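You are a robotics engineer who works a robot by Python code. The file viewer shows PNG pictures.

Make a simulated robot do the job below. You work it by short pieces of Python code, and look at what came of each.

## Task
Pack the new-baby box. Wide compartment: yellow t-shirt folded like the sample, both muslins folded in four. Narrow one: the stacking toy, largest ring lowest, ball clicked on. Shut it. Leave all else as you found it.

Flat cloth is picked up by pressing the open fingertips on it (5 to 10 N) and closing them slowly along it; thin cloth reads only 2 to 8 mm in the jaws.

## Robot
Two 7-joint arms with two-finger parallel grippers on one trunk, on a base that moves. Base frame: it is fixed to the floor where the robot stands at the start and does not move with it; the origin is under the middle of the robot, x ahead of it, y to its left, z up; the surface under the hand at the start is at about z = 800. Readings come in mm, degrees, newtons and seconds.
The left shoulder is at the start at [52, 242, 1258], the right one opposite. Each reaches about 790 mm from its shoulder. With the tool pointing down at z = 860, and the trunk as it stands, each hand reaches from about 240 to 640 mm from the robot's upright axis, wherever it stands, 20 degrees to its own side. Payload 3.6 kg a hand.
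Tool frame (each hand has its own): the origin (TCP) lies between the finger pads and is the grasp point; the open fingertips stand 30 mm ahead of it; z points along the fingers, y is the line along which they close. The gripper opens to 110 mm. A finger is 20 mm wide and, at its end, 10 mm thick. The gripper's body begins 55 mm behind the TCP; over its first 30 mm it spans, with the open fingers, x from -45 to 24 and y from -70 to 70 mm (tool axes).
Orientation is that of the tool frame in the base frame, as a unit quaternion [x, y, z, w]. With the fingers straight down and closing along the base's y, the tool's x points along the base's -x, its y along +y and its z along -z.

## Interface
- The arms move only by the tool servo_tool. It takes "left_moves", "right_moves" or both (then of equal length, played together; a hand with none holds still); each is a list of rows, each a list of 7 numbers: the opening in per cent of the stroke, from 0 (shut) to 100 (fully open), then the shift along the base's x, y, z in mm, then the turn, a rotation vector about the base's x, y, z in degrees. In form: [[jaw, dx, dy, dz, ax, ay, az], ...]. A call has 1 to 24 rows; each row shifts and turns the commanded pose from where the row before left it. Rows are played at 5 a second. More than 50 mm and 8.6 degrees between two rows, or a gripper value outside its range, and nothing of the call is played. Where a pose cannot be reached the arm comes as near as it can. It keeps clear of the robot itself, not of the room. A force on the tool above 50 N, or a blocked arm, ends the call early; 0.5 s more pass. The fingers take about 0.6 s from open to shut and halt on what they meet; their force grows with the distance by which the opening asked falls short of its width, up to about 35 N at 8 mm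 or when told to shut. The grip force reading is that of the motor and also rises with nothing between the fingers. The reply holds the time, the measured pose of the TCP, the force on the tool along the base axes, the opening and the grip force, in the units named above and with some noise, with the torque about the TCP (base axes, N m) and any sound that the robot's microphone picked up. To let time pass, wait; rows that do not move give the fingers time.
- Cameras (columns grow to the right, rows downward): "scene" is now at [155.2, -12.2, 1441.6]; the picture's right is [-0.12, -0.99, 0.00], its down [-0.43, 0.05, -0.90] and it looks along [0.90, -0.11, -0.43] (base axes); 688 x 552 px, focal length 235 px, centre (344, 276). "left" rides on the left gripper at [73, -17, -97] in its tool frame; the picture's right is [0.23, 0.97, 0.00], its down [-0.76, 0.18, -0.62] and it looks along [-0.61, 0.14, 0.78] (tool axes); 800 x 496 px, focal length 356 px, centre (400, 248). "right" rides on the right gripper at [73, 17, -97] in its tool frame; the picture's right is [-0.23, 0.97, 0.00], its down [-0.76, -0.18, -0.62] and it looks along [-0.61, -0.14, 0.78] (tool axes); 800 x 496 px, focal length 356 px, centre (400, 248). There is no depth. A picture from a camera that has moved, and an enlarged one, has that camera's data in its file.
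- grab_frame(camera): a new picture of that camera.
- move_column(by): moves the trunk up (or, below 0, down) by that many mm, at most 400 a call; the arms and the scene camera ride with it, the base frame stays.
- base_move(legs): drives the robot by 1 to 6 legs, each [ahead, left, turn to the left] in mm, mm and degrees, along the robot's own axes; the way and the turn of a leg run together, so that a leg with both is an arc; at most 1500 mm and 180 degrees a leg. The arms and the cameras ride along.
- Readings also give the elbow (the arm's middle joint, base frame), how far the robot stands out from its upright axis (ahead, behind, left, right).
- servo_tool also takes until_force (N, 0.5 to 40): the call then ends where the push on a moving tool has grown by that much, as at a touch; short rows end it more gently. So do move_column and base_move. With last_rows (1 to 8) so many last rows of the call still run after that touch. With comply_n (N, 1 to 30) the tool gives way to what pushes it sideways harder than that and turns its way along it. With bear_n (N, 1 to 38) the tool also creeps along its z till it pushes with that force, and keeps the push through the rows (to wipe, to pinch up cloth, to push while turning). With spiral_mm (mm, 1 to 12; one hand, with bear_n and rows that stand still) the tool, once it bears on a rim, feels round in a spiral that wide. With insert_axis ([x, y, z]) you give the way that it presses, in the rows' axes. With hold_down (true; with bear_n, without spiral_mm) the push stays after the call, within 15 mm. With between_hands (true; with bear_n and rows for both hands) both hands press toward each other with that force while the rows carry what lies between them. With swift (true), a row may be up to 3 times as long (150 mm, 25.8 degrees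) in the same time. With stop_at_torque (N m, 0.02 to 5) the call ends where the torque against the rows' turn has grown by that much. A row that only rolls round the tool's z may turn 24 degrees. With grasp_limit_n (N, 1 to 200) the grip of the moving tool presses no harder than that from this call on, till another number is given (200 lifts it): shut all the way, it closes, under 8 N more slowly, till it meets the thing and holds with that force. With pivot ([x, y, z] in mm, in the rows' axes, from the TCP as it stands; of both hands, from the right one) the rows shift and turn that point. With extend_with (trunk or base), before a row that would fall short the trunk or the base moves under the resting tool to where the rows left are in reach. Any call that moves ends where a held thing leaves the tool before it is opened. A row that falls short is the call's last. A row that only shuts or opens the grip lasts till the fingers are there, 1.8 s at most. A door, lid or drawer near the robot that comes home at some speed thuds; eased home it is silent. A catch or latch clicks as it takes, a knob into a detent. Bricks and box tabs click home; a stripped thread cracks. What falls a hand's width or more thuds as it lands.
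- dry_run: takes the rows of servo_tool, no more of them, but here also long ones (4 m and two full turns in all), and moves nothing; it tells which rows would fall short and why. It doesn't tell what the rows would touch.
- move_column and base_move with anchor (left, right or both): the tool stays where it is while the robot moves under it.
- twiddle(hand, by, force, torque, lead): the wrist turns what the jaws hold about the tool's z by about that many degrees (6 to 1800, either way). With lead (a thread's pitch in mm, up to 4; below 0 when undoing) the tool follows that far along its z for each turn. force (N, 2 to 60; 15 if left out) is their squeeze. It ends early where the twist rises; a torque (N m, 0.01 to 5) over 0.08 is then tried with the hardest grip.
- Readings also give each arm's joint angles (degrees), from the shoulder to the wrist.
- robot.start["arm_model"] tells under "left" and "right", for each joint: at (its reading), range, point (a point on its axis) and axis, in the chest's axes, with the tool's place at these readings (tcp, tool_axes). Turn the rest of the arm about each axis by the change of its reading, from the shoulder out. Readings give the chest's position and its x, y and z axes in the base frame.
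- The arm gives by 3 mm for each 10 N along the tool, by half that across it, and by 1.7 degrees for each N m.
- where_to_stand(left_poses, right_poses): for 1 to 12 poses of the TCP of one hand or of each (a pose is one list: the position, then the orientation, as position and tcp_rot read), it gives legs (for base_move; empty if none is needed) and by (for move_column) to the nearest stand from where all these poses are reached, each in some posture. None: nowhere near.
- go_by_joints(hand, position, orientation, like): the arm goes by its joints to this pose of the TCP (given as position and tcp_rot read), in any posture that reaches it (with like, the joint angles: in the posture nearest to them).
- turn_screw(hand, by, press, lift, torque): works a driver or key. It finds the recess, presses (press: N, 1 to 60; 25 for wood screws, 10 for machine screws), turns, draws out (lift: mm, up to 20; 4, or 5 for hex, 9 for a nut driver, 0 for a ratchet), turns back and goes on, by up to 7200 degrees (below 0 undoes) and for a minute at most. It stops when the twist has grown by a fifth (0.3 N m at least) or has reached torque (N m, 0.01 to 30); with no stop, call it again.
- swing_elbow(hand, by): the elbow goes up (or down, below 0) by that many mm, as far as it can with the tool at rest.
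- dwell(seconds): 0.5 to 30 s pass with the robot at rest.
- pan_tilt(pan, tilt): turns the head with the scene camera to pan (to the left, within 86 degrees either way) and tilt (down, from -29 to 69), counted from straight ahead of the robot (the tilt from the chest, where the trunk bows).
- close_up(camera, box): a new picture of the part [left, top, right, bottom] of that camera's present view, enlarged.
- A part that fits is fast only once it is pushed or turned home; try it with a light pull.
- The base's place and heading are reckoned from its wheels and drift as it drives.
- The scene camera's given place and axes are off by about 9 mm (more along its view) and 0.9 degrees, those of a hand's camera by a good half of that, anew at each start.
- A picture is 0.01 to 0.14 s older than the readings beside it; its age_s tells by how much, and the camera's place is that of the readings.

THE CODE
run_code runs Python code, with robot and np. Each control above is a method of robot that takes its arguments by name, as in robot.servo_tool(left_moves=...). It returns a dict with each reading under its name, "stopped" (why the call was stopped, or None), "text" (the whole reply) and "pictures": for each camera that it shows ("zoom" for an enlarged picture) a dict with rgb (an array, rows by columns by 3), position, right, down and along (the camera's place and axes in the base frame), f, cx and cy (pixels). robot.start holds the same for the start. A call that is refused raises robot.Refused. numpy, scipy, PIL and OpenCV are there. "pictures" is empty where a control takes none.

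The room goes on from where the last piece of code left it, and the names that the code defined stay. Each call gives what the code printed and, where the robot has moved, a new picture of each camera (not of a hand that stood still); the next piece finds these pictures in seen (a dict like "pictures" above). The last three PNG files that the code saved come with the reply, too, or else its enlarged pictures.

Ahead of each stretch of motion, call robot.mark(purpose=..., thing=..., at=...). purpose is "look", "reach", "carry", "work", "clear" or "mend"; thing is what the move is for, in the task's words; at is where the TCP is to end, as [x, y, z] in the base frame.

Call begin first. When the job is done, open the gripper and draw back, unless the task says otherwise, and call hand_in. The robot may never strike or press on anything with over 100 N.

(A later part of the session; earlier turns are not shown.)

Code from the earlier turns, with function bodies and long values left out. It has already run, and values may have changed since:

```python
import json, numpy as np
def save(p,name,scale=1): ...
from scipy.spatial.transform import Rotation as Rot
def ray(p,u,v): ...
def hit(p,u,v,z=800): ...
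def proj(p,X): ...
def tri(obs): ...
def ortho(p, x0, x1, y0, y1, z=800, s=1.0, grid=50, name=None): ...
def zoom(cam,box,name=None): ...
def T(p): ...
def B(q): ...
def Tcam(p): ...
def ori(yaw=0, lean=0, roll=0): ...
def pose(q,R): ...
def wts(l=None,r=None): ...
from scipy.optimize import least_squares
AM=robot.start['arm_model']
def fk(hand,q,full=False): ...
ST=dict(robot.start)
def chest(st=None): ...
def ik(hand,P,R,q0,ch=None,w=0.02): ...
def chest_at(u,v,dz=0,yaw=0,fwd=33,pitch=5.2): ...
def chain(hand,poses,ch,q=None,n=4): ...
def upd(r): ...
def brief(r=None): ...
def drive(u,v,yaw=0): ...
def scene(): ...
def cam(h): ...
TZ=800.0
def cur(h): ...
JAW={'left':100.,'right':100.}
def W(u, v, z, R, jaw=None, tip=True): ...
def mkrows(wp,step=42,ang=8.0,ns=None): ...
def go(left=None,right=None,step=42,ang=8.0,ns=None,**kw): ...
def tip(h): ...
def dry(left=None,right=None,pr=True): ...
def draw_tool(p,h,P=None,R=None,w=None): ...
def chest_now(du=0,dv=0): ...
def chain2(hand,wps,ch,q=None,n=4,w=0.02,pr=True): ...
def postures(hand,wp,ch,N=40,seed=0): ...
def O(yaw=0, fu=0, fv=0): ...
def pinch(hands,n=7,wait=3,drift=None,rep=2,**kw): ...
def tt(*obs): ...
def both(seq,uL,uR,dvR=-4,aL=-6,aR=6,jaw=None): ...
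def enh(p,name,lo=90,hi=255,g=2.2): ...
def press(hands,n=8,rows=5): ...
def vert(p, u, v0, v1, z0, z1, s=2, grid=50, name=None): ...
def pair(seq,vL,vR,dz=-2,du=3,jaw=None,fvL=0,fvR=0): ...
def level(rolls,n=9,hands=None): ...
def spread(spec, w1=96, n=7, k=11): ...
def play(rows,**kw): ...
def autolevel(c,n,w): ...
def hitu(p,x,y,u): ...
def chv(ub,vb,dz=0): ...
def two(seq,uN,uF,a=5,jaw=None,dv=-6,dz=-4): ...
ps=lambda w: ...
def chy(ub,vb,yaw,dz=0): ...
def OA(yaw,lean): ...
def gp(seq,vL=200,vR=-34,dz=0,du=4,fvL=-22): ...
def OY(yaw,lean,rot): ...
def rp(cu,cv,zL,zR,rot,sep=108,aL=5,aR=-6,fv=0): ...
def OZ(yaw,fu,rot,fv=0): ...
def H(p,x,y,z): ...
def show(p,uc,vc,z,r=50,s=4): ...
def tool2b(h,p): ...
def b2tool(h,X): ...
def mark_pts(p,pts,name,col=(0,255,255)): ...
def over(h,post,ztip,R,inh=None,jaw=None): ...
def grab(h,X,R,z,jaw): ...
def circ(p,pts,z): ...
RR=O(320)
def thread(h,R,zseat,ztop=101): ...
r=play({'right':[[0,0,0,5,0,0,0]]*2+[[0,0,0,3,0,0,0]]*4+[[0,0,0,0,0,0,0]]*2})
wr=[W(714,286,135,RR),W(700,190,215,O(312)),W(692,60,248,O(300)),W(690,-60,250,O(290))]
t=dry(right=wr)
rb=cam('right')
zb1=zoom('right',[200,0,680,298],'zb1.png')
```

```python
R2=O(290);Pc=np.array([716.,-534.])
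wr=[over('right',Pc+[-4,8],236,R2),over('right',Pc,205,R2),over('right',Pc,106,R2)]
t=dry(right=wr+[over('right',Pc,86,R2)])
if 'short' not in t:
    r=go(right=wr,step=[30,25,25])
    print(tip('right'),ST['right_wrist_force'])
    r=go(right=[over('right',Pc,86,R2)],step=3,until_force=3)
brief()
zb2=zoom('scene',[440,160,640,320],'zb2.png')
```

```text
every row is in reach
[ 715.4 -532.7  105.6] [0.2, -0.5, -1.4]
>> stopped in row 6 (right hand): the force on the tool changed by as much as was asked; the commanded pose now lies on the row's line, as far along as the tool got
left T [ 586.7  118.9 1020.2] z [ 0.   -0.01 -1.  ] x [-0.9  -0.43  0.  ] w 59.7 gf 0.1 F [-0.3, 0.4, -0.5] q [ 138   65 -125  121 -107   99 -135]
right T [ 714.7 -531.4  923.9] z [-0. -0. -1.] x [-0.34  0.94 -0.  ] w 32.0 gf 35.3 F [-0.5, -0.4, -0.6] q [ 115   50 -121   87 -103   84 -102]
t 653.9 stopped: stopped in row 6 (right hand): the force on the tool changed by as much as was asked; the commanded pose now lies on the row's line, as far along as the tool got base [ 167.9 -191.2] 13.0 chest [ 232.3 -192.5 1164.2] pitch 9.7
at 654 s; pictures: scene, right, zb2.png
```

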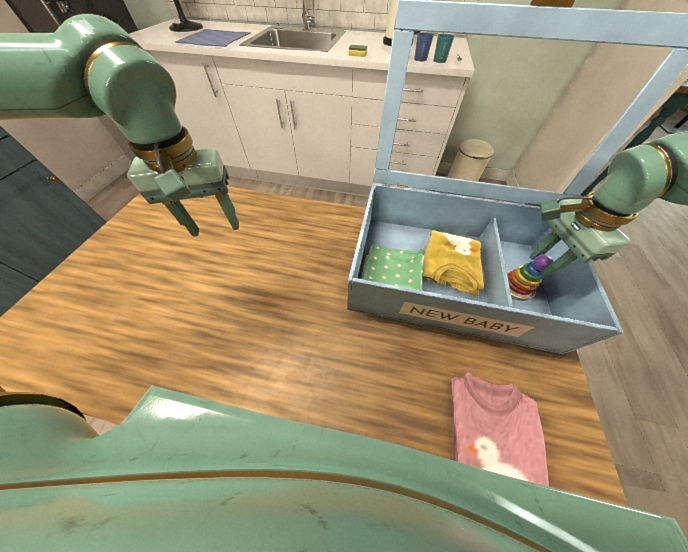

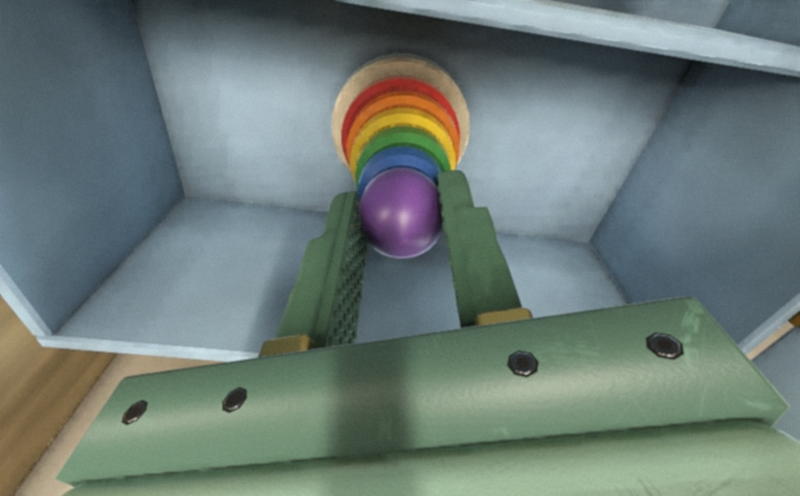

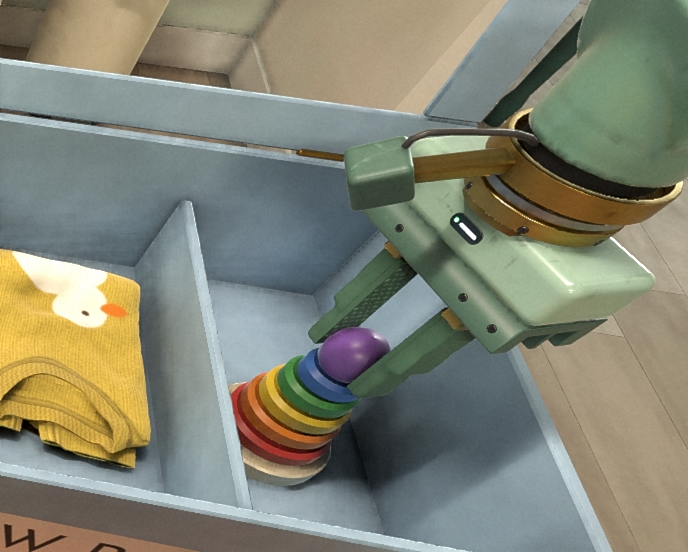

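```python
robot.mark(purpose='look',thing='box lid and its tab',at=ST['right_position'])
r=upd(robot.pan_tilt(pan=-14,tilt=34))
sl=scene()
print(T(sl['position']))
x,y=proj(sl,B([925,-360,1220]));print(x,y)
zl1=zoom('scene',[x-60,y-48,x+60,y+48],'zl1.png')
zl2=zoom('scene',[x-190,y-40,x+190,y+265],'zl2.png')
```

```text
[ 356.2 -216.7 1329. ]
344.2483015420163 173.58250414263887
at 655 s; pictures: scene, zl1.png, zl2.png
```

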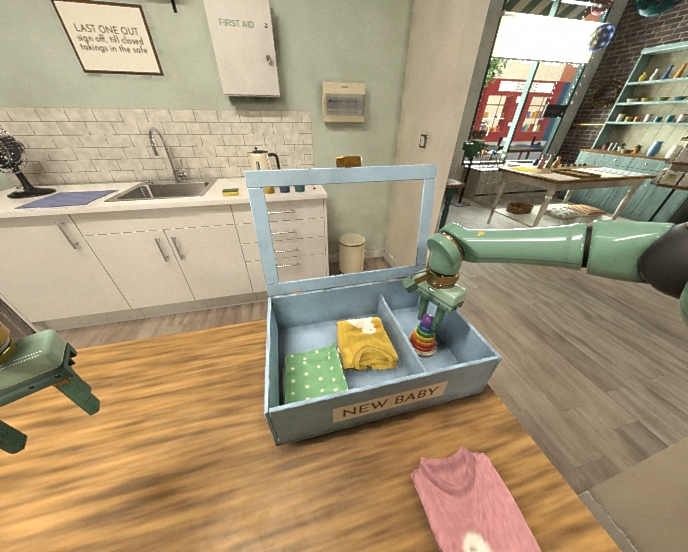

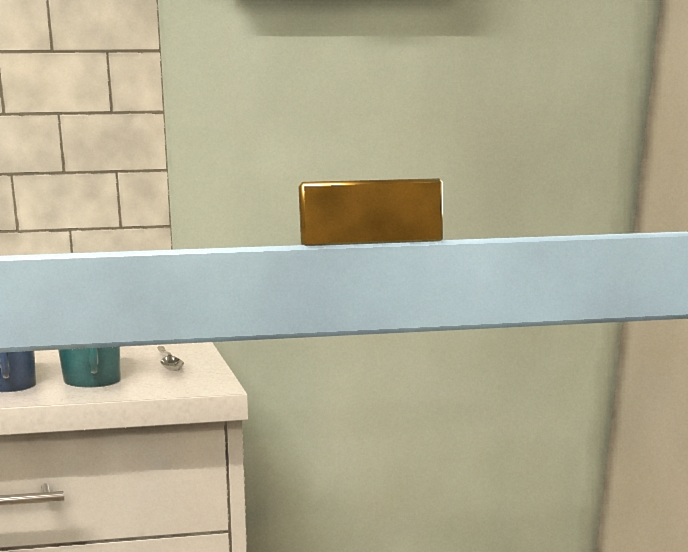

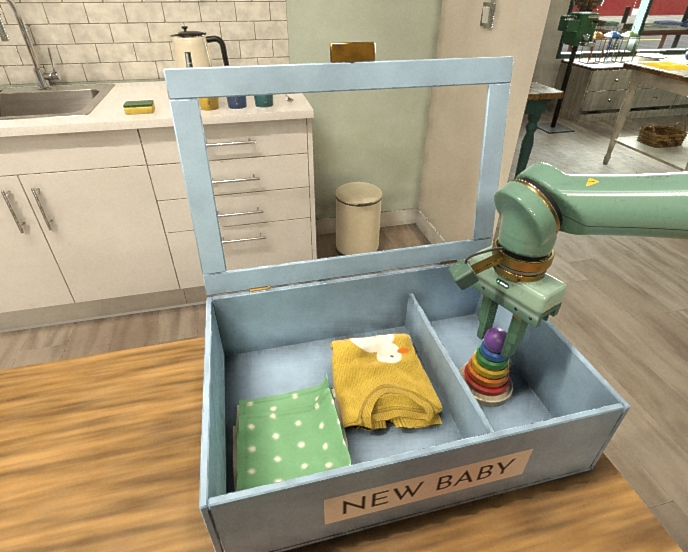

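```python
zc1=zoom('scene',[230,155,290,203],'zc1.png')
zc2=zoom('scene',[255,265,325,321],'zc2.png')
zc3=zoom('scene',[395,150,455,198],'zc3.png')
```

```text
at 655 s; pictures: zc1.png, zc2.png, zc3.png
```

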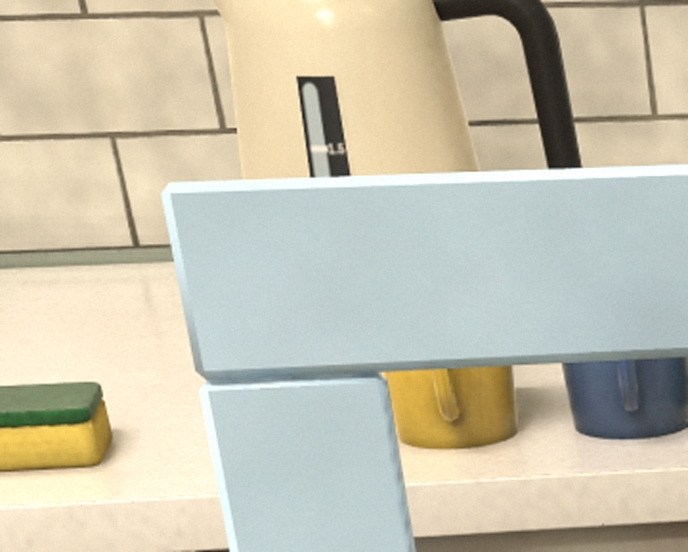

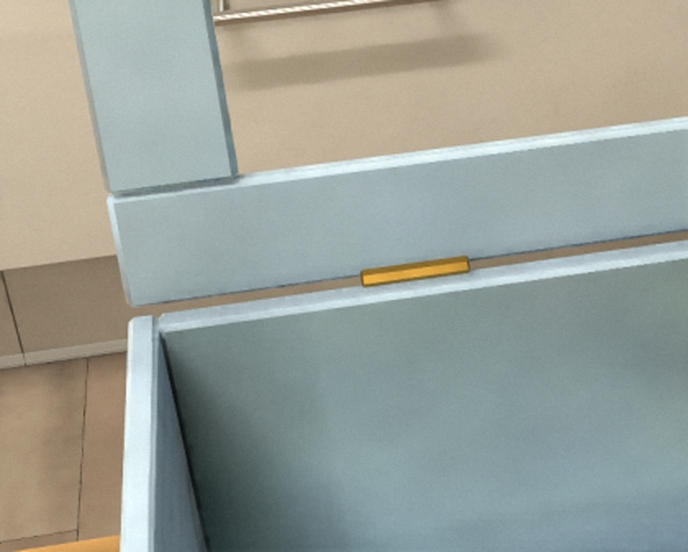

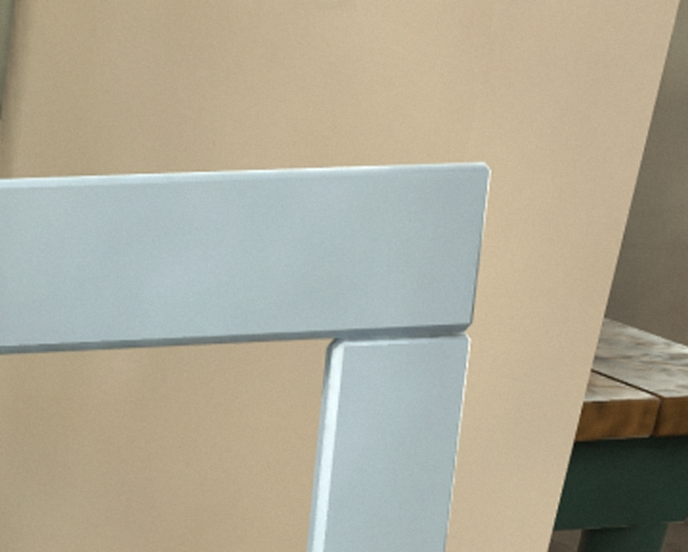

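```python
zc4=zoom('scene',[245,395,315,451],'zc4.png')
zc5=zoom('scene',[450,340,520,396],'zc5.png')
zc6=zoom('scene',[320,380,440,430],'zc6.png')
```

```text
at 655 s; pictures: zc4.png, zc5.png, zc6.png
```

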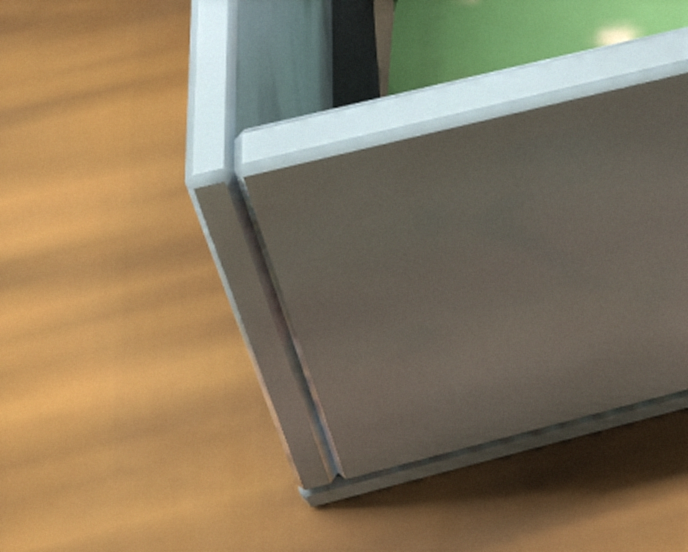

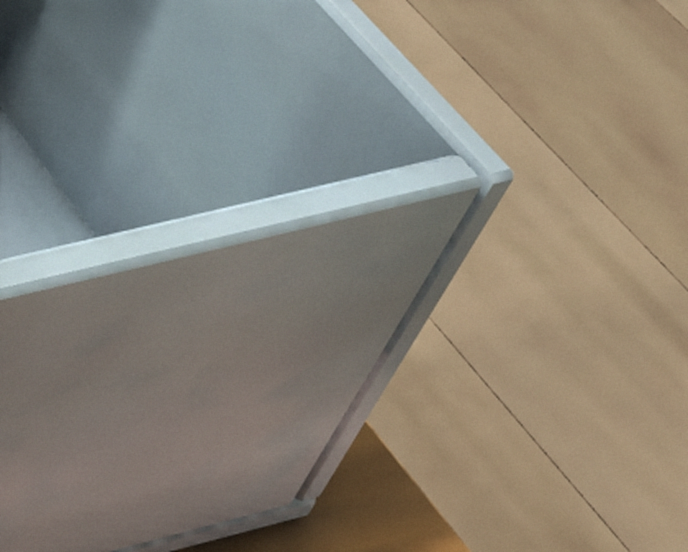

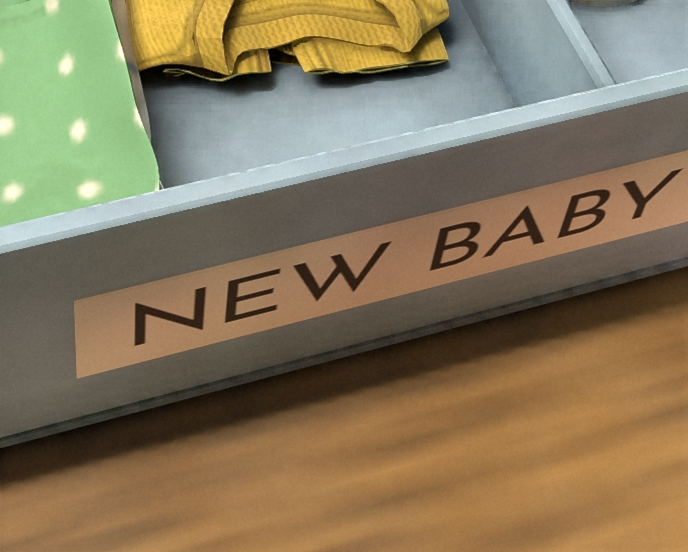

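```python
def hitv(p,x,y,v):
    o,d=ray(Tcam(p),x,y);X=o+d*(v-o[1])/d[1];X[2]-=TZ;return X.round(1)
print('bottom FL',H(zc4,310,504,0),'FR',H(zc5,312,514,0))
for z in (120,125,130,135): print(z,'FL',H(zc4,188,185,z),'FR',H(zc5,513,178,z),'BL',H(zc2,130,318,z),'hinge',H(zc2,415,271,z+2))
for u in (900,915,930,945,960): print(u,'TL',hitu(zc1,164,187,u),'TR',hitu(zc3,490,166,u),'tab',hitu(zl1,371,180,u+5),hitu(zl1,372,243,u),'tabw',np.linalg.norm(hitu(zl1,300,212,u)-hitu(zl1,443,210,u)).round(1))
# right hand camera: rim corner by two views
rb2=cam('right')
print('R rim FR corner',tt((rb,250,240),(rb2,38,343)))
print('R floor corners',tt((rb,290,174),(rb2,185,197)),tt((rb,540,205),(rb2,591,241)))
print('R hinge',H(zb1,707,349,122),H(zb1,707,349,127),H(zb1,707,349,132))
```

```text
bottom FL [ 574.  -136.3] FR [ 569. -600.]
120 FL [ 577.5 -135.1] FR [ 572.  -605.3] BL [ 891.5 -136.8] hinge [ 890.9 -215.7]
125 FL [ 574.8 -136.1] FR [ 569.4 -600.6] BL [ 884.9 -137.8] hinge [ 884.3 -215.7]
130 FL [ 572.1 -137.1] FR [ 566.7 -595.8] BL [ 878.4 -138.8] hinge [ 877.8 -215.7]
135 FL [ 569.3 -138.1] FR [ 564.1 -591.1] BL [ 871.8 -139.8] hinge [ 871.2 -215.8]
900 TL [ 900.  -145.8  438.6] TR [ 900.  -585.4  434.9] tab [ 905.  -365.   458.5] [ 900.  -364.3  437.4] tabw 56.3
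915 TL [ 915.  -143.9  436.1] TR [ 915.  -595.6  432.3] tab [ 920.  -369.   456.6] [ 915.  -368.3  434.8] tabw 57.9
930 TL [ 930.  -141.9  433.6] TR [ 930.  -605.8  429.7] tab [ 935.  -373.1  454.6] [ 930.  -372.4  432.3] tabw 59.4
945 TL [ 945.  -139.9  431.1] TR [ 945.  -615.9  427.1] tab [ 950.  -377.1  452.7] [ 945.  -376.5  429.8] tabw 61.0
960 TL [ 960.  -138.   428.6] TR [ 960.  -626.1  424.5] tab [ 965.  -381.2  450.8] [ 960.  -380.5  427.2] tabw 62.5
R rim FR corner (array([ 567.2, -601.3,  128.1]), [array([-0.,  0.]), array([-0. ,  0.1])])
R floor corners (array([ 574.5, -597.6,    9.9]), [array([0.2, 0.6]), array([-0.4, -1. ])]) (array([ 880. , -613.4,   -7.9]), [array([ 0.3, -0.3]), array([-0.4,  0.4])])
R hinge [ 883.5 -537. ] [ 879.4 -534.2] [ 875.4 -531.5]
at 655 s; pictures: none, as the robot has not moved
```

```python
print(np.round(AM['right']['point']),np.round(AM['right']['axis'],2),AM['right']['at'],AM['right']['tcp'])
HU,HZ,TV=883.,127.,-371.
def tabtip(th,r=334,n=3):
    a=np.radians(th);return np.array([HU-r*np.cos(a)+n*np.sin(a),HZ+r*np.sin(a)+n*np.cos(a)])
def Lw(th,phi,yaw=270,eng=16,b=0,jaw=None,v=None):
    p=tabtip(th);f=np.radians(phi);zt=np.array([np.cos(f),-np.sin(f)]);ey=np.array([np.sin(f),np.cos(f)])
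    t=p+eng*zt-b*ey
    return W(t[0],TV if v is None else v,t[1],O(yaw,90-phi,0),jaw)
for yaw in (270,90):
  for dz in (0,100):
    print('yaw',yaw,'dz',dz)
    ch=chy(168,-191,0,dz)
    chain2('right',[W(715,-500,250,O(yaw if yaw==270 else 200,15)),W(800,-400,450,O(yaw if yaw==270 else 120,40))]+[Lw(th,ph,yaw) for th,ph in((98,42),(80,42),(60,45),(40,45),(20,45),(0,45))],ch)
```

```text
[[  19. -174.    0.]
 [  19. -242.    0.]
 [  69. -316.   28.]
 [ 205. -471.  105.]
 [ 254. -394.  138.]
 [ 309. -211.  179.]
 [ 314. -211.  124.]] [[ 0.   -1.    0.  ]
 [ 0.49 -0.   -0.87]
 [ 0.53 -0.79  0.3 ]
 [-0.52 -0.03  0.85]
 [ 0.28  0.94  0.21]
 [-0.37  0.76 -0.53]
 [ 0.09  0.   -1.  ]] [119.01, 52.37, -86.94, 122.26, -109.4, 124.84, -150.77] [326.1, -210.4, -10.6]
yaw 270 dz 0
right [ 707. -500. 1079.] [ 133   55 -115  102 -110   93  -74] err 0 0 elbow [ 427. -674. 1259.]
right [ 781. -400. 1273.] [ 142   35 -106   85 -114   91  -68] err 0 0 elbow [ 457. -592. 1338.]
right [ 922. -371. 1267.] [ 128   14 -102   42 -112   76  -80] err 0 0 elbow [ 529. -479. 1301.]
right [ 818. -371. 1266.] [ 138   31 -105   83 -120   82  -59] err 0 0 elbow [ 478. -572. 1329.]
right [ 709. -371. 1228.] [ 144   42 -105  112 -123   90  -46] err 0 0 elbow [ 436. -623. 1330.]
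right [ 619. -371. 1154.] [ 144   49 -107  138 -132   94  -29] err 0 0 elbow [ 419. -652. 1312.]
right [ 560. -371. 1054.] [ 154   33 -132  142 -124   74   -3] err 32 11 elbow [ 429. -584. 1371.]
right [ 539. -371.  940.] [ 133   10 -145  142 -157   82   31] err 43 11 elbow [ 524. -471. 1311.]
yaw 270 dz 100
right [ 707. -500. 1079.] [ 120   57 -117  105 -116   80  -65] err 0 0 elbow [ 438. -680. 1317.]
right [ 781. -400. 1273.] [ 133   41 -107   98 -122   83  -54] err 0 0 elbow [ 468. -617. 1394.]
right [ 922. -371. 1267.] [ 120   21 -104   60 -121   68  -63] err 0 0 elbow [ 536. -522. 1361.]
right [ 818. -371. 1266.] [ 129   36 -107   95 -131   76  -46] err 0 0 elbow [ 491. -594. 1385.]
right [ 709. -371. 1228.] [ 133   45 -109  122 -137   85  -33] err 0 0 elbow [ 457. -635. 1386.]
right [ 619. -371. 1154.] [ 132   47 -116  142 -150   91  -16] err 5 1 elbow [ 456. -644. 1373.]
right [ 560. -371. 1054.] [ 135   19 -144  142 -157   78   23] err 35 9 elbow [ 510. -518. 1417.]
right [ 539. -371.  940.] [ 118   10 -145  138 -162   88   29] err 25 17 elbow [ 554. -474. 1334.]
yaw 90 dz 0
right [ 707. -500. 1079.] [ 129   56 -110  102 -113   96   -5] err 0 0 elbow [ 429. -677. 1248.]
right [ 781. -400. 1273.] [ 134   36  -93   85 -125  100   78] err 0 0 elbow [ 474. -596. 1312.]
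right [ 922. -371. 1267.] [ 122   14  -87   42 -128   83   96] err 0 0 elbow [ 537. -480. 1282.]
right [ 818. -371. 1266.] [ 128   32  -89   83 -134   94  114] err 0 0 elbow [ 498. -576. 1293.]
right [ 709. -371. 1228.] [ 131   44  -89  112 -135  104  126] err 0 0 elbow [ 462. -628. 1289.]
right [ 619. -371. 1154.] [ 128   51  -90  137 -141  108  142] err 0 0 elbow [ 445. -657. 1267.]
right [ 560. -371. 1054.] [ 143   39 -121  142 -131   87  169] err 32 11 elbow [ 449. -610. 1329.]
right [ 539. -371.  940.] [ 112   37 -119  142 -162  103  170] err 38 14 elbow [ 512. -602. 1206.]
yaw 90 dz 100
right [ 707. -500. 1079.] [ 116   58 -110  105 -119   84    4] err 0 0 elbow [ 437. -683. 1303.]
right [ 781. -400. 1273.] [ 122   42  -92   98 -133   94   89] err 0 0 elbow [ 484. -622. 1356.]
right [ 922. -371. 1267.] [ 111   22  -84   60 -139   78  110] err 0 0 elbow [ 546. -524. 1323.]
right [ 818. -371. 1266.] [ 115   37  -87   95 -145   91  124] err 0 0 elbow [ 509. -599. 1331.]
right [ 709. -371. 1228.] [ 116   47  -88  122 -149  101  135] err 0 0 elbow [ 477. -641. 1327.]
right [ 619. -371. 1154.] [ 113   50  -97  142 -159  106  150] err 5 1 elbow [ 467. -656. 1310.]
right [ 560. -371. 1054.] [ 115   40 -120  142 -162   99  170] err 31 11 elbow [ 503. -613. 1317.]
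right [ 539. -371.  940.] [ 104   44 -127  137 -162   82  170] err 26 22 elbow [ 493. -634. 1263.]
at 655 s; pictures: none, as the robot has not moved
```

```python
def chainq(hand,wps,ch,q=None,n=3,w=0.02):
    q=np.array(ST[hand+'_joint angles']) if q is None else q;out=[]
    for P,R,_ in wps:
        cp,cR=ch;p0,r0=fk(hand,q);p0=cR@p0+cp;r0=Rot.from_matrix(cR@r0);rv=(R*r0.inv()).as_rotvec()
        for k in range(1,n+1): q,ep,er=ik(hand,p0+(P-p0)*k/n,Rot.from_rotvec(rv*k/n)*r0,q,ch,w)
        out.append((q.copy(),ep,er))
    return out
for ub in (168,140,110,60):
  for p0,p1 in ((38,50),(38,58)):
    ch=chy(ub,-191,0,0)
    wp=[W(715,-500,250,O(270,15)),W(800,-400,450,O(270,40))]+[Lw(th,p0+(p1-p0)*(98-th)/98) for th in (98,80,60,40,20,10,0)]
    o=chainq('right',wp,ch)
    print(ub,p0,p1,'start',o[2][0].round().astype(int),round(o[2][1]),'20',o[-3][0].round().astype(int),round(o[-3][1]),'end',o[-1][0].round().astype(int),round(o[-1][1]))
def shift(w,du): return [(P+B([du,0,0]),R,j) for P,R,j in w]
for back in (0,30,60,100,130):
  for p1 in (45,55):
    wp=[W(715,-500,250,O(270,15)),Lw(60,45)]+shift([Lw(th,45+(p1-45)*(60-th)/60) for th in (50,40,30,20,10,0)],back)
    print(back,p1,end=' ');dry(right=wp)
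```

```text
168 38 50 start [ 128   17 -102   50 -116   72  -73] 0 20 [ 149   37 -127  142 -125   79   -9] 28 end [ 136   16 -145  142 -149   71   26] 37
168 38 58 start [ 128   17 -102   50 -116   72  -73] 0 20 [ 143   43 -120  142 -125   85  -17] 18 end [ 139   23 -145  142 -140   63   17] 25
140 38 50 start [ 125    8 -101   31 -111   70  -84] 0 20 [ 141   43 -121  142 -137   86  -13] 16 end [ 134   23 -145  142 -157   74   21] 23
140 38 58 start [ 125    8 -101   31 -111   70  -84] 0 20 [ 136   47 -116  142 -134   89  -19] 6 end [ 132   33 -139  142 -149   73    7] 11
110 38 50 start [ 121    0  -97   11 -108   65  -94] 10 20 [ 132   48 -116  142 -148   91  -17] 1 end [ 134   28 -145  142 -162   74   18] 4
110 38 58 start [ 121    0  -97   11 -108   65  -94] 10 20 [ 132   48 -113  139 -138   89  -22] 0 end [ 117   45 -123  140 -157   87  -11] 0
60 38 50 start [ 117    0  -87   11 -116   54  -90] 39 20 [ 111  -11 -124    4 -116  138 -126] 144 end [  95  -14 -134    4 -104  124 -110] 149
60 38 58 start [ 117    0  -87   11 -116   54  -90] 39 20 [ 111  -10 -123    4 -117  142 -131] 135 end [  96  -11 -131    4 -104  128 -118] 138
0 45 right hand would fall short: row 5, 6, 7, 8 (row 5: joint 4 at its end; short by 23.0 mm and 0.0 degrees; the last pose is in reach with the trunk moved by 100.0 mm)
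0 55 right hand would fall short: row 5, 6, 7, 8 (row 5: joint 4 at its end; short by 4.0 mm and 0.0 degrees; the last pose is in reach with the trunk moved by 100.0 mm)
30 45 right hand would fall short: row 6, 7, 8 (row 6: joint 4 at its end; short by 46.0 mm and 0.0 degrees; the last pose is in reach with the trunk moved by 50.0 mm)
30 55 right hand would fall short: row 6, 7, 8 (row 6: joint 4 at its end; short by 14.0 mm and 0.0 degrees; the last pose is in reach with the trunk moved by 50.0 mm)
60 45 right hand would fall short: row 7, 8 (row 7: joint 4 at its end; short by 49.0 mm and 0.0 degrees; the last pose is in reach with the trunk moved by 50.0 mm)
60 55 every row is in reach
100 45 right hand would fall short: row 8 (row 8: joint 3, 5 at its end; short by 30.0 mm and 0.0 degrees; another posture of the arm reaches the last pose)
100 55 every row is in reach
130 45 right hand would fall short: row 8 (row 8: joint 3, 5 at its end; short by 15.0 mm and 0.0 degrees; another posture of the arm reaches the last pose)
130 55 every row is in reach
at 655 s; pictures: scene
```

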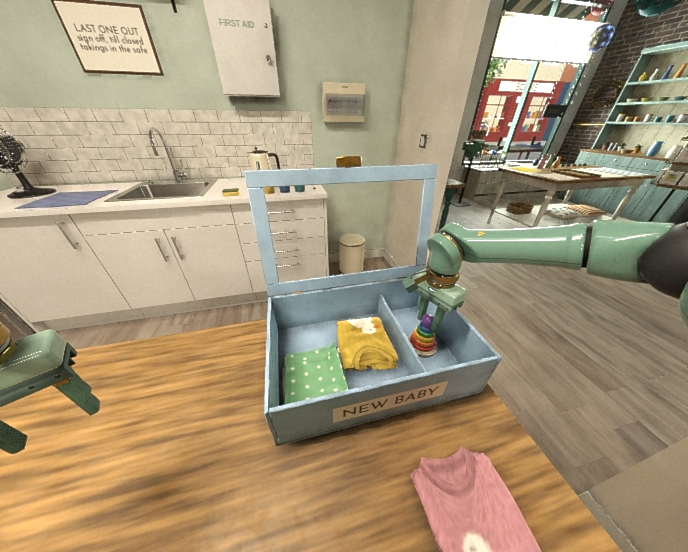

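```python
t0=tip('right');JAW['right']=ST['right_gripper_width']/1.1
w1=[W(t0[0],t0[1],t0[2],R2,52),W(t0[0],t0[1],t0[2]+10,R2,54),W(t0[0],t0[1],175,R2,58)]
w2=[W(735,-500,300,O(280,20),62),W(785,-430,435,O(272,40),64),Lw(98,42,eng=-110,b=19,jaw=64)]
print(T(w2[-1][0]))
t=dry(right=w1+w2+[Lw(98,42,eng=18,b=19)])
if 'short' not in t:
    robot.mark(purpose='clear',thing='stacking toy',at=B([t0[0],t0[1],TZ+205]).round().tolist())
    go(right=w1,ns=[2,1,0],step=30)
    ztoy=zoom('scene',[385,295,465,365],'ztoy.png')
    robot.mark(purpose='reach',thing='lid tab',at=[float(x) for x in Lw(98,42,eng=18,b=19)[0].round()])
    go(right=w2)
brief()
lt1=cam('right')
```

```text
[ 815.7 -371.  1336.9]
every row is in reach
left T [ 586.7  118.5 1020.4] z [ 0. -0. -1.] x [-0.9  -0.43  0.  ] w 59.7 gf 0.0 F [-0.5, -0.5, -0.4] q [ 138   65 -125  121 -107   99 -135]
right T [ 816.2 -371.6 1336.3] z [ 0.74 -0.01 -0.67] x [ 0.01  1.   -0.  ] w 64.0 gf 0.0 F [-1.4, 0.0, 0.3] q [ 143   26 -103   70 -115   89  -71]
t 659.6 stopped: None base [ 167.9 -191.2] 13.0 chest [ 232.6 -192.9 1163.2] pitch 9.8
at 660 s; pictures: scene, right, ztoy.png
```

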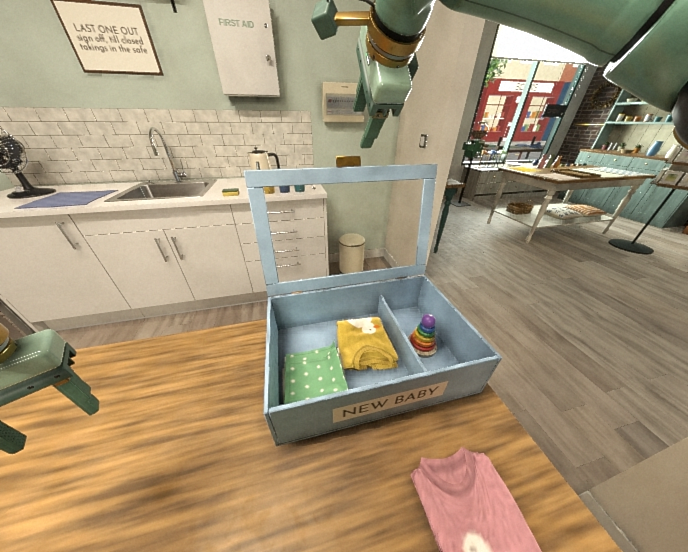

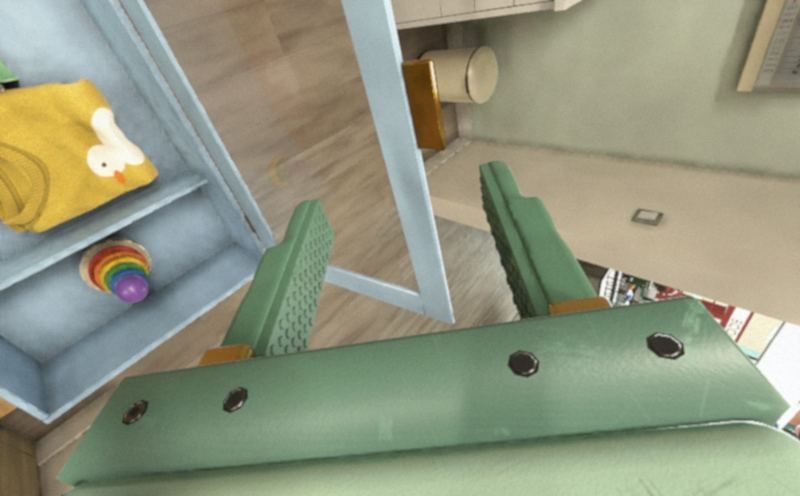

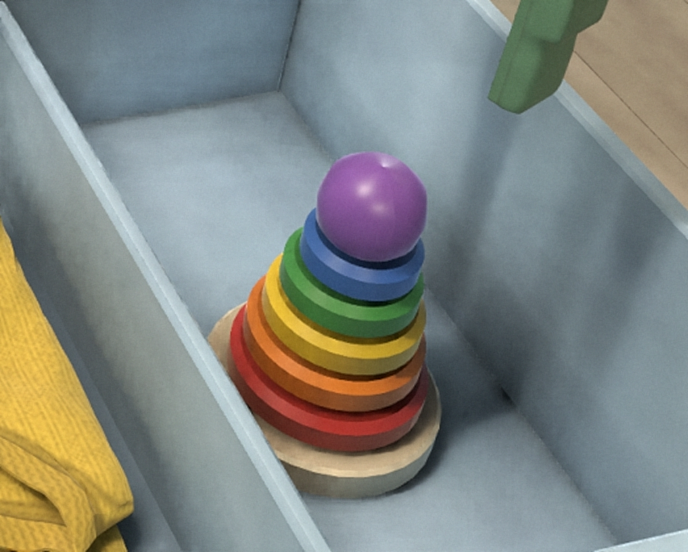

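```python
zw=zoom('scene',[265,300,415,420],'zw.png')
lt1z=zoom('right',[340,40,500,170],'lt1z.png')
zl3=zoom('scene',[315,120,405,192],'zl3.png')
```

```text
at 660 s; pictures: zw.png, lt1z.png, zl3.png
```

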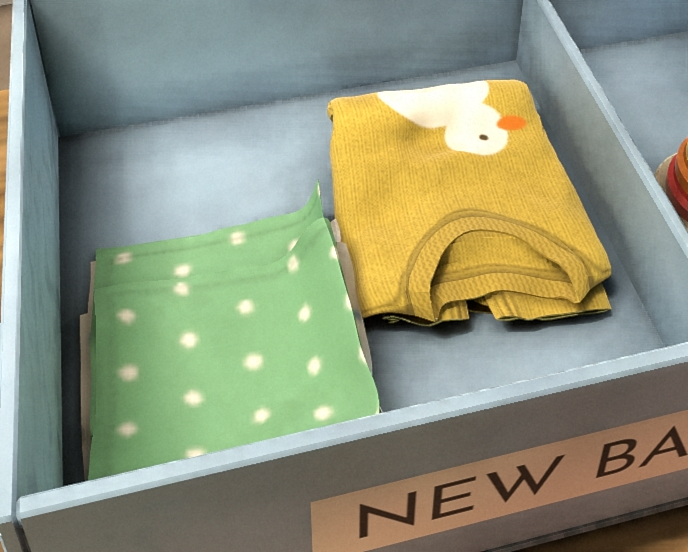

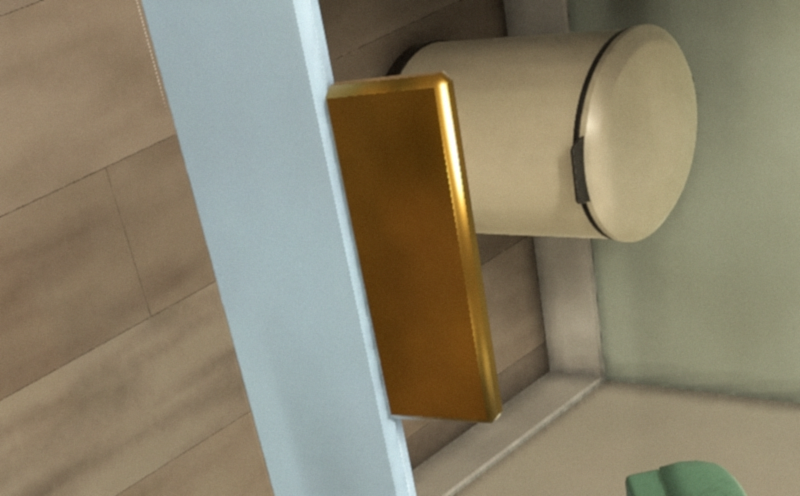

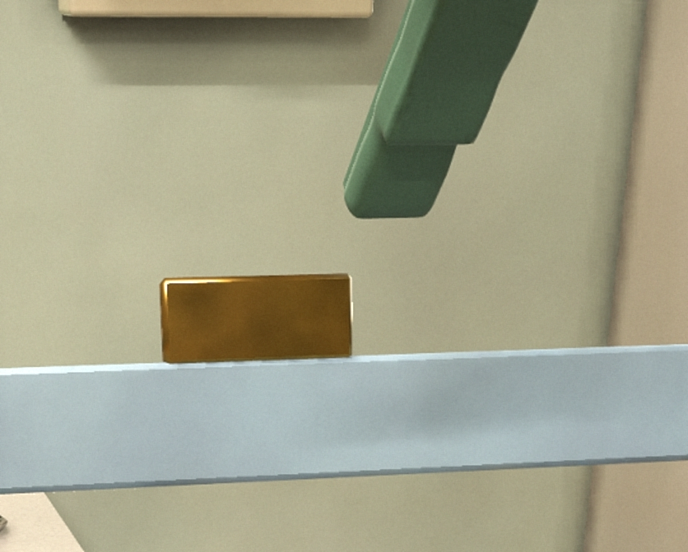

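```python
A=tt((lt1z,441,80),(zl3,163,280));Bq=tt((lt1z,496,420),(zl3,351,275));C=tt((lt1z,329,96),(zl3,163,362));D=tt((lt1z,393,416),(zl3,352,356))
for x in (A,Bq,C,D): print(x)
for u in (925,930,935,940):
    a=hitu(lt1z,441,80,u);b=hitu(lt1z,496,420,u);print(u,a,b,np.linalg.norm(a-b).round(1))
print('lid TR corner',tt((lt1,452,322),(zc3,490,166)))
print('hinge R',tt((lt1,250,225),(zb1,707,349)))
print('box FR rim',tt((lt1,46,422),(rb,250,240),(rb2,38,343)))
print('box BR rim',tt((lt1,262,255),(rb,582,276)))
```

```text
(array([ 944.8, -348.5,  453.1]), [array([ -1.3, -12.3]), array([ 6.1, -0.5])])
(array([ 943.5, -407.8,  453.5]), [array([ -3.4, -11.8]), array([ 7.1, -2.8])])
(array([ 940.9, -348.1,  431.1]), [array([ -2.5, -17.3]), array([ 8.8, -0.8])])
(array([ 939.1, -407.6,  431.2]), [array([ -3.1, -11. ]), array([ 6.8, -2.4])])
925 [ 925.  -344.9  469.9] [ 925.  -399.1  469.6] 54.2
930 [ 930.  -346.2  465.6] [ 930.  -402.1  465.3] 55.9
935 [ 935.  -347.6  461.3] [ 935.  -405.1  461. ] 57.5
940 [ 940. -349.  457.] [ 940.  -408.1  456.8] 59.1
lid TR corner (array([ 933.3, -609.9,  430.8]), [array([-1.2, -1.9]), array([ 9.3, -8.7])])
hinge R (array([ 879.1, -534.8,  127.6]), [array([-0.3, -0.5]), array([-0.5,  1.6])])
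box FR rim (array([ 569.8, -599.7,  129.8]), [array([-2.6,  1.3]), array([ 2.1, -0. ]), array([1.4, 1.5])])
box BR rim (array([ 865.3, -587.5,  142.1]), [array([1.5, 5.5]), array([ 5.3, -8.1])])
at 660 s; pictures: none, as the robot has not moved
```

```python
HU,HZ=881.,128.
def tabtip(th,r=333,n=2.5):
    a=np.radians(th);return np.array([HU-r*np.cos(a)+n*np.sin(a),HZ+r*np.sin(a)+n*np.cos(a)])
vv=lambda th:-369-9*th/100
print(tabtip(100.5))
wr=[Lw(100.5,43,eng=-45,b=17,jaw=66,v=-378),Lw(100.5,43,eng=-12,b=17,jaw=66,v=-378)]
w3=[Lw(100.5,43,eng=18,b=17,jaw=64,v=-378)]
t=dry(right=wr+w3)
if 'short' not in t:
    go(right=wr,step=[30,16])
    lt2=cam('right');lt2z=zoom('right',[300,80,540,260],'lt2z.png')
brief()
print(tip('right'))
```

```text
[944.14256726 454.96829541]
every row is in reach
left T [ 586.8  119.1 1020.2] z [ 0.   -0.01 -1.  ] x [-0.9  -0.43  0.  ] w 59.7 gf 0.1 F [-0.4, 0.5, -0.8] q [ 138   65 -125  121 -107   99 -135]
right T [ 902.  -377.5 1270.9] z [ 0.73 -0.   -0.68] x [ 0.  1. -0.] w 67.1 gf 0.0 F [-1.1, -0.1, 1.0] q [ 130   18 -102   51 -114   78  -77]
t 661.2 stopped: None base [ 167.9 -191.2] 13.0 chest [ 232.8 -192.3 1163.2] pitch 9.8
[ 924.  -377.5  450.5]
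at 661 s; pictures: scene, right, lt2z.png
```

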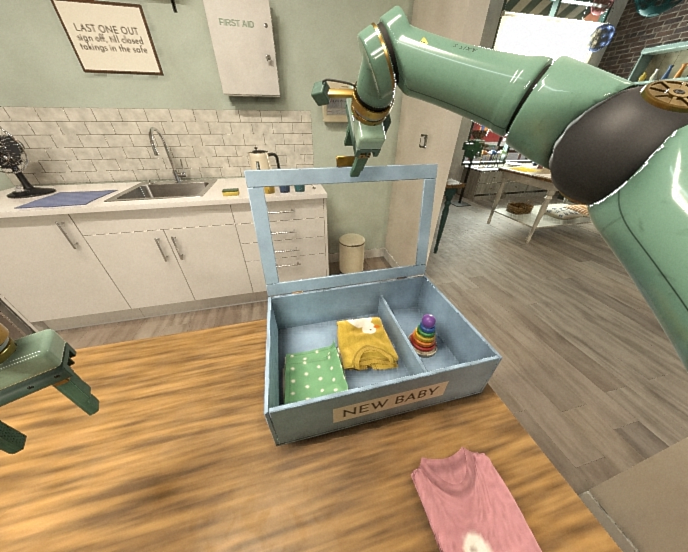

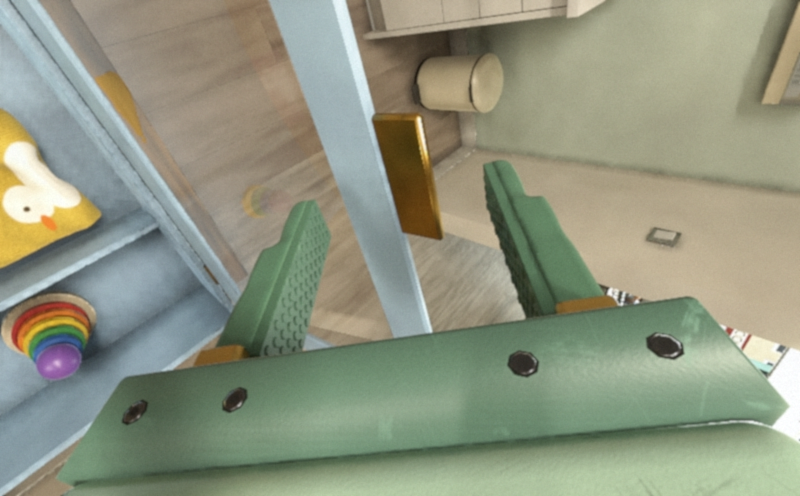

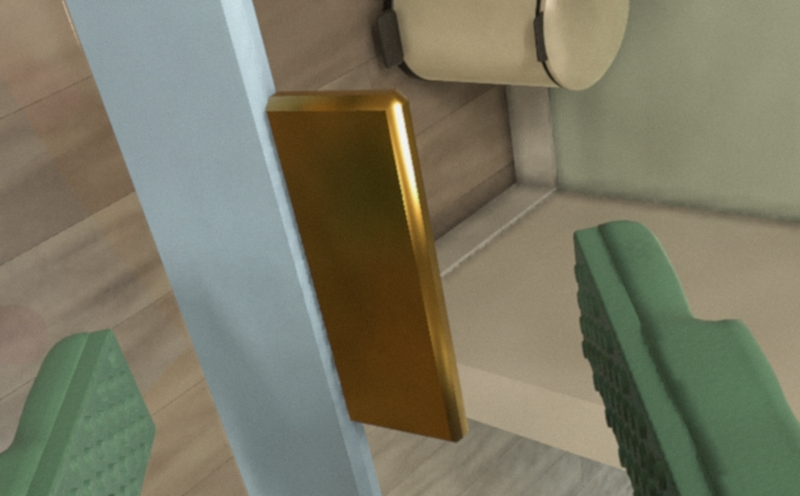

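```python
for a,b in (((441,80),(394,98)),((496,420),(461,439)),((329,96),(268,108)),((393,416),(352,421))):
    X,e=tri([(lt1z,*a),(lt2z,*b)]);t_=T(X);t_[2]-=TZ;print(t_,e,'tool',b2tool('right',X).round(1))
print('hinge',tt((lt2,211,274),(zb1,707,349)),tt((lt2,211,274),(lt1,250,225)))
```

```text
[ 933.8 -347.   461.3] [array([-5.5, -1.7]), array([6.6, 2.2])] tool [30.5 14.6 29.8]
[ 936.7 -406.2  458.4] [array([-5.3, -0. ]), array([5.6, 0.3])] tool [-28.8  14.4  34. ]
[ 926.2 -346.3  444.8] [array([-3.2, -2.2]), array([3.7, 2.7])] tool [31.2 -2.7 35.5]
[ 930.4 -404.6  439. ] [array([-4.4, -0.8]), array([4.6, 1. ])] tool [-27.1  -4.1  42.5]
hinge (array([ 878. , -533.5,  128.9]), [array([-0.1, -0.2]), array([-0.1,  0.6])]) (array([ 878. , -533.4,  130.9]), [array([0.5, 0.3]), array([-0.4, -0.3])])
at 661 s; pictures: none, as the robot has not moved
```

```python
def fitpair(p,a,b,wd=60,skew=-1.3):
    def f(x):
        A=B([x[0],x[1]+wd/2,TZ+x[2]]);Bp=B([x[0]+skew,x[1]-wd/2,TZ+x[2]])
        return np.r_[proj(p,A)-a,proj(p,Bp)-b]
    s=least_squares(f,[940,-378,455]);return s.x.round(1),s.fun.round(1),b2tool('right',B([s.x[0],s.x[1],TZ+s.x[2]])).round(1)
for wd in (58,60):
    print(wd,'tip',fitpair(lt2z,(394,98),(461,439),wd));print('  root',fitpair(lt2z,(268,108),(352,421),wd))
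    print('  tip far',fitpair(lt1z,(441,80),(496,420),wd))
```

```text
58 tip (array([ 937.6, -377.4,  457. ]), array([ 1.9, -0.4, -2.5,  0.5]), array([ 0. , 14. , 35.5]))
  root (array([ 934.4, -379. ,  434.1]), array([ 0.8, -0.2, -1. ,  0.3]), array([-1.5, -4.9, 48.7]))
  tip far (array([ 938.7, -377.6,  458.6]), array([ 1.7, -0.3, -2. ,  0.3]), array([-0.1, 15.9, 35.3]))
60 tip (array([ 940.8, -379.9,  453.8]), array([ 1.9, -0.3, -2.4,  0.4]), array([-2.5, 13.8, 40.1]))
  root (array([ 937.5, -381.5,  430.2]), array([ 0.7, -0.2, -0.9,  0.2]), array([-4. , -5.7, 53.7]))
  tip far (array([ 944.9, -380.3,  453.2]), array([ 1.6, -0.2, -1.9,  0.3]), array([-2.9, 16.2, 43.5]))
at 661 s; pictures: none, as the robot has not moved
```

```python
HU,HZ=879.5,128.
print(tabtip(100))
r=go(right=[Lw(100,43,eng=18,b=15,jaw=62,v=-378)],step=9,until_force=4)
print(tip('right'),ST['right_wrist_force'],r['stopped'])
if not r['stopped']:
    robot.mark(purpose='work',thing='box lid: pull it shut by its tab',at=[float(x) for x in Lw(0,52,eng=16,b=-14,v=-369)[0].round()])
    r=go(right=[Lw(99.5,43,eng=18,b=21,jaw=50,v=-378),Lw(95,43,eng=19,b=22,jaw=48,v=-378)],step=[4,5],until_force=7)
brief()
lt3z=zoom('right',[300,100,540,300],'lt3z.png')
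```

```text
[939.78686255 455.50686131]
[ 942.  -378.3  431.7] [-1.4, 0.2, 0.3] None
left T [ 586.7  119.1 1020.1] z [ 0.   -0.01 -1.  ] x [-0.9  -0.43  0.  ] w 59.7 gf 0.0 F [0.0, 0.2, -1.2] q [ 138   65 -125  121 -107   99 -135]
right T [ 888.  -377.8 1251.9] z [ 0.73  0.   -0.68] x [-0.  1.  0.] w 47.6 gf 1.2 F [-0.9, 0.3, 3.0] q [ 130   23 -103   61 -116   77  -70]
t 665.0 stopped: None base [ 167.9 -191.2] 13.0 chest [ 232.7 -192.2 1163.2] pitch 9.8
at 665 s; pictures: scene, right, lt3z.png
```

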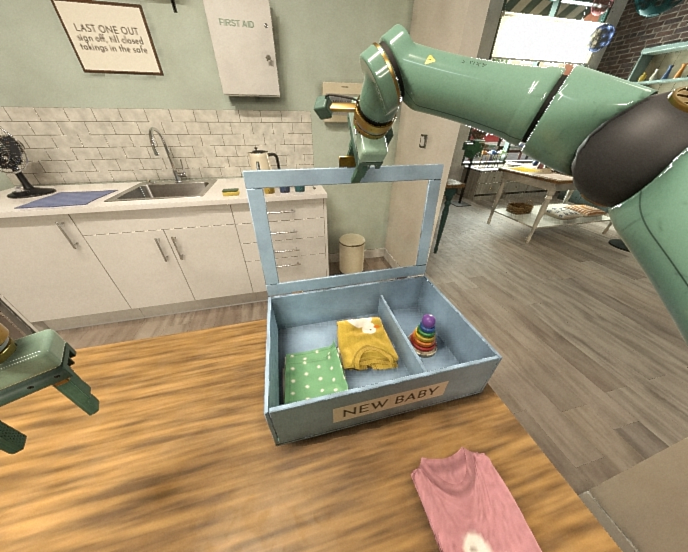

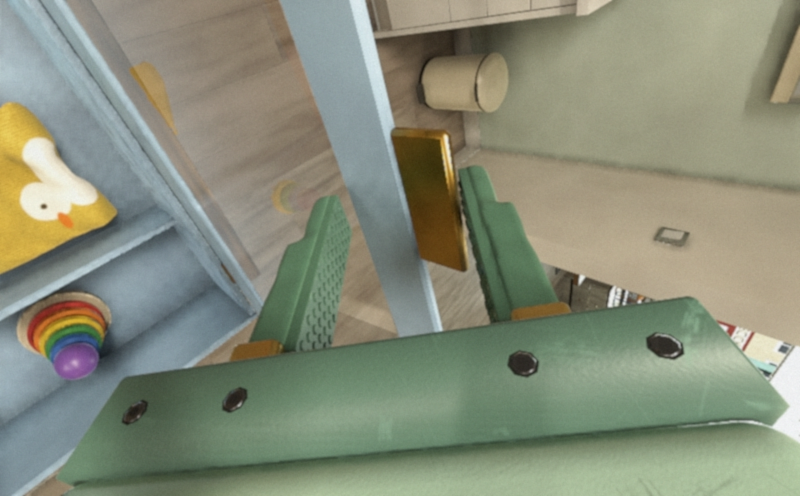

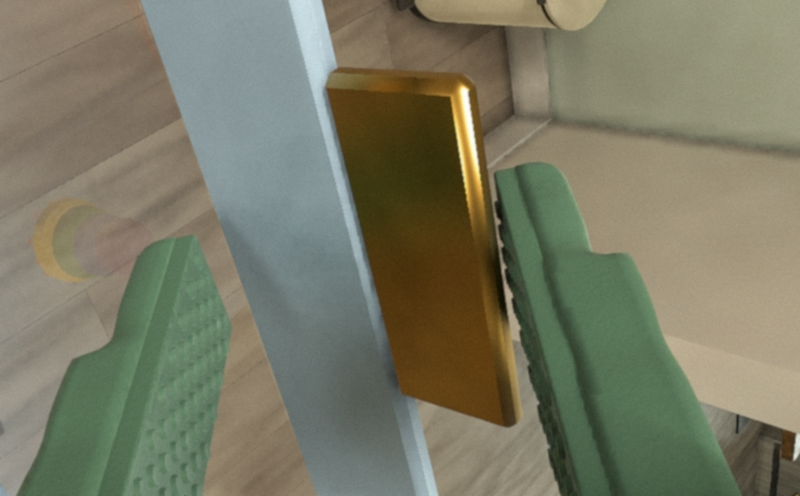

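```python
print('tip',fitpair(lt3z,(464,82),(513,426),59));print('root',fitpair(lt3z,(329,88),(402,396),59))
r=upd(robot.base_move(legs=[[-105,0,0]],until_force=8))
print(r['text'].split('\n')[-3:])
brief();print(tip('right'))
lt4z=zoom('right',[280,90,540,310],'lt4z.png')
```

```text
tip (array([ 911.7, -377.8,  459.9]), array([-0.1,  0. ,  0.2, -0. ]), array([-0. , 21.9, 12. ]))
root (array([ 910.6, -380.4,  435.6]), array([-0.2,  0. ,  0.2, -0.1]), array([-2.7,  3.4, 27.6]))
['chest position: [166.5, -159.6, 1163.3]', 'chest axes: [[0.9598, 0.2233, -0.1702], [-0.2266, 0.974, -0.0001], [0.1658, 0.0387, 0.9854]]', 'head pan, tilt: [-14.0, 34.1]']
left T [ 480.   118.5 1019.9] z [ 0.   -0.01 -1.  ] x [-0.9  -0.43  0.  ] w 59.7 gf 0.1 F [0.0, 0.3, -0.7] q [ 138   65 -125  121 -107   99 -135]
right T [ 782.  -378.1 1250.9] z [ 0.73  0.   -0.68] x [-0.  1.  0.] w 47.2 gf 0.1 F [-1.2, -0.3, 0.3] q [ 130   23 -103   61 -116   77  -71]
t 669.1 stopped: None base [  64.8 -194.8] 13.2 chest [ 126.  -193.2 1163.3] pitch 9.8
[ 804.  -378.   430.5]
at 669 s; pictures: scene, right, left, lt4z.png
```

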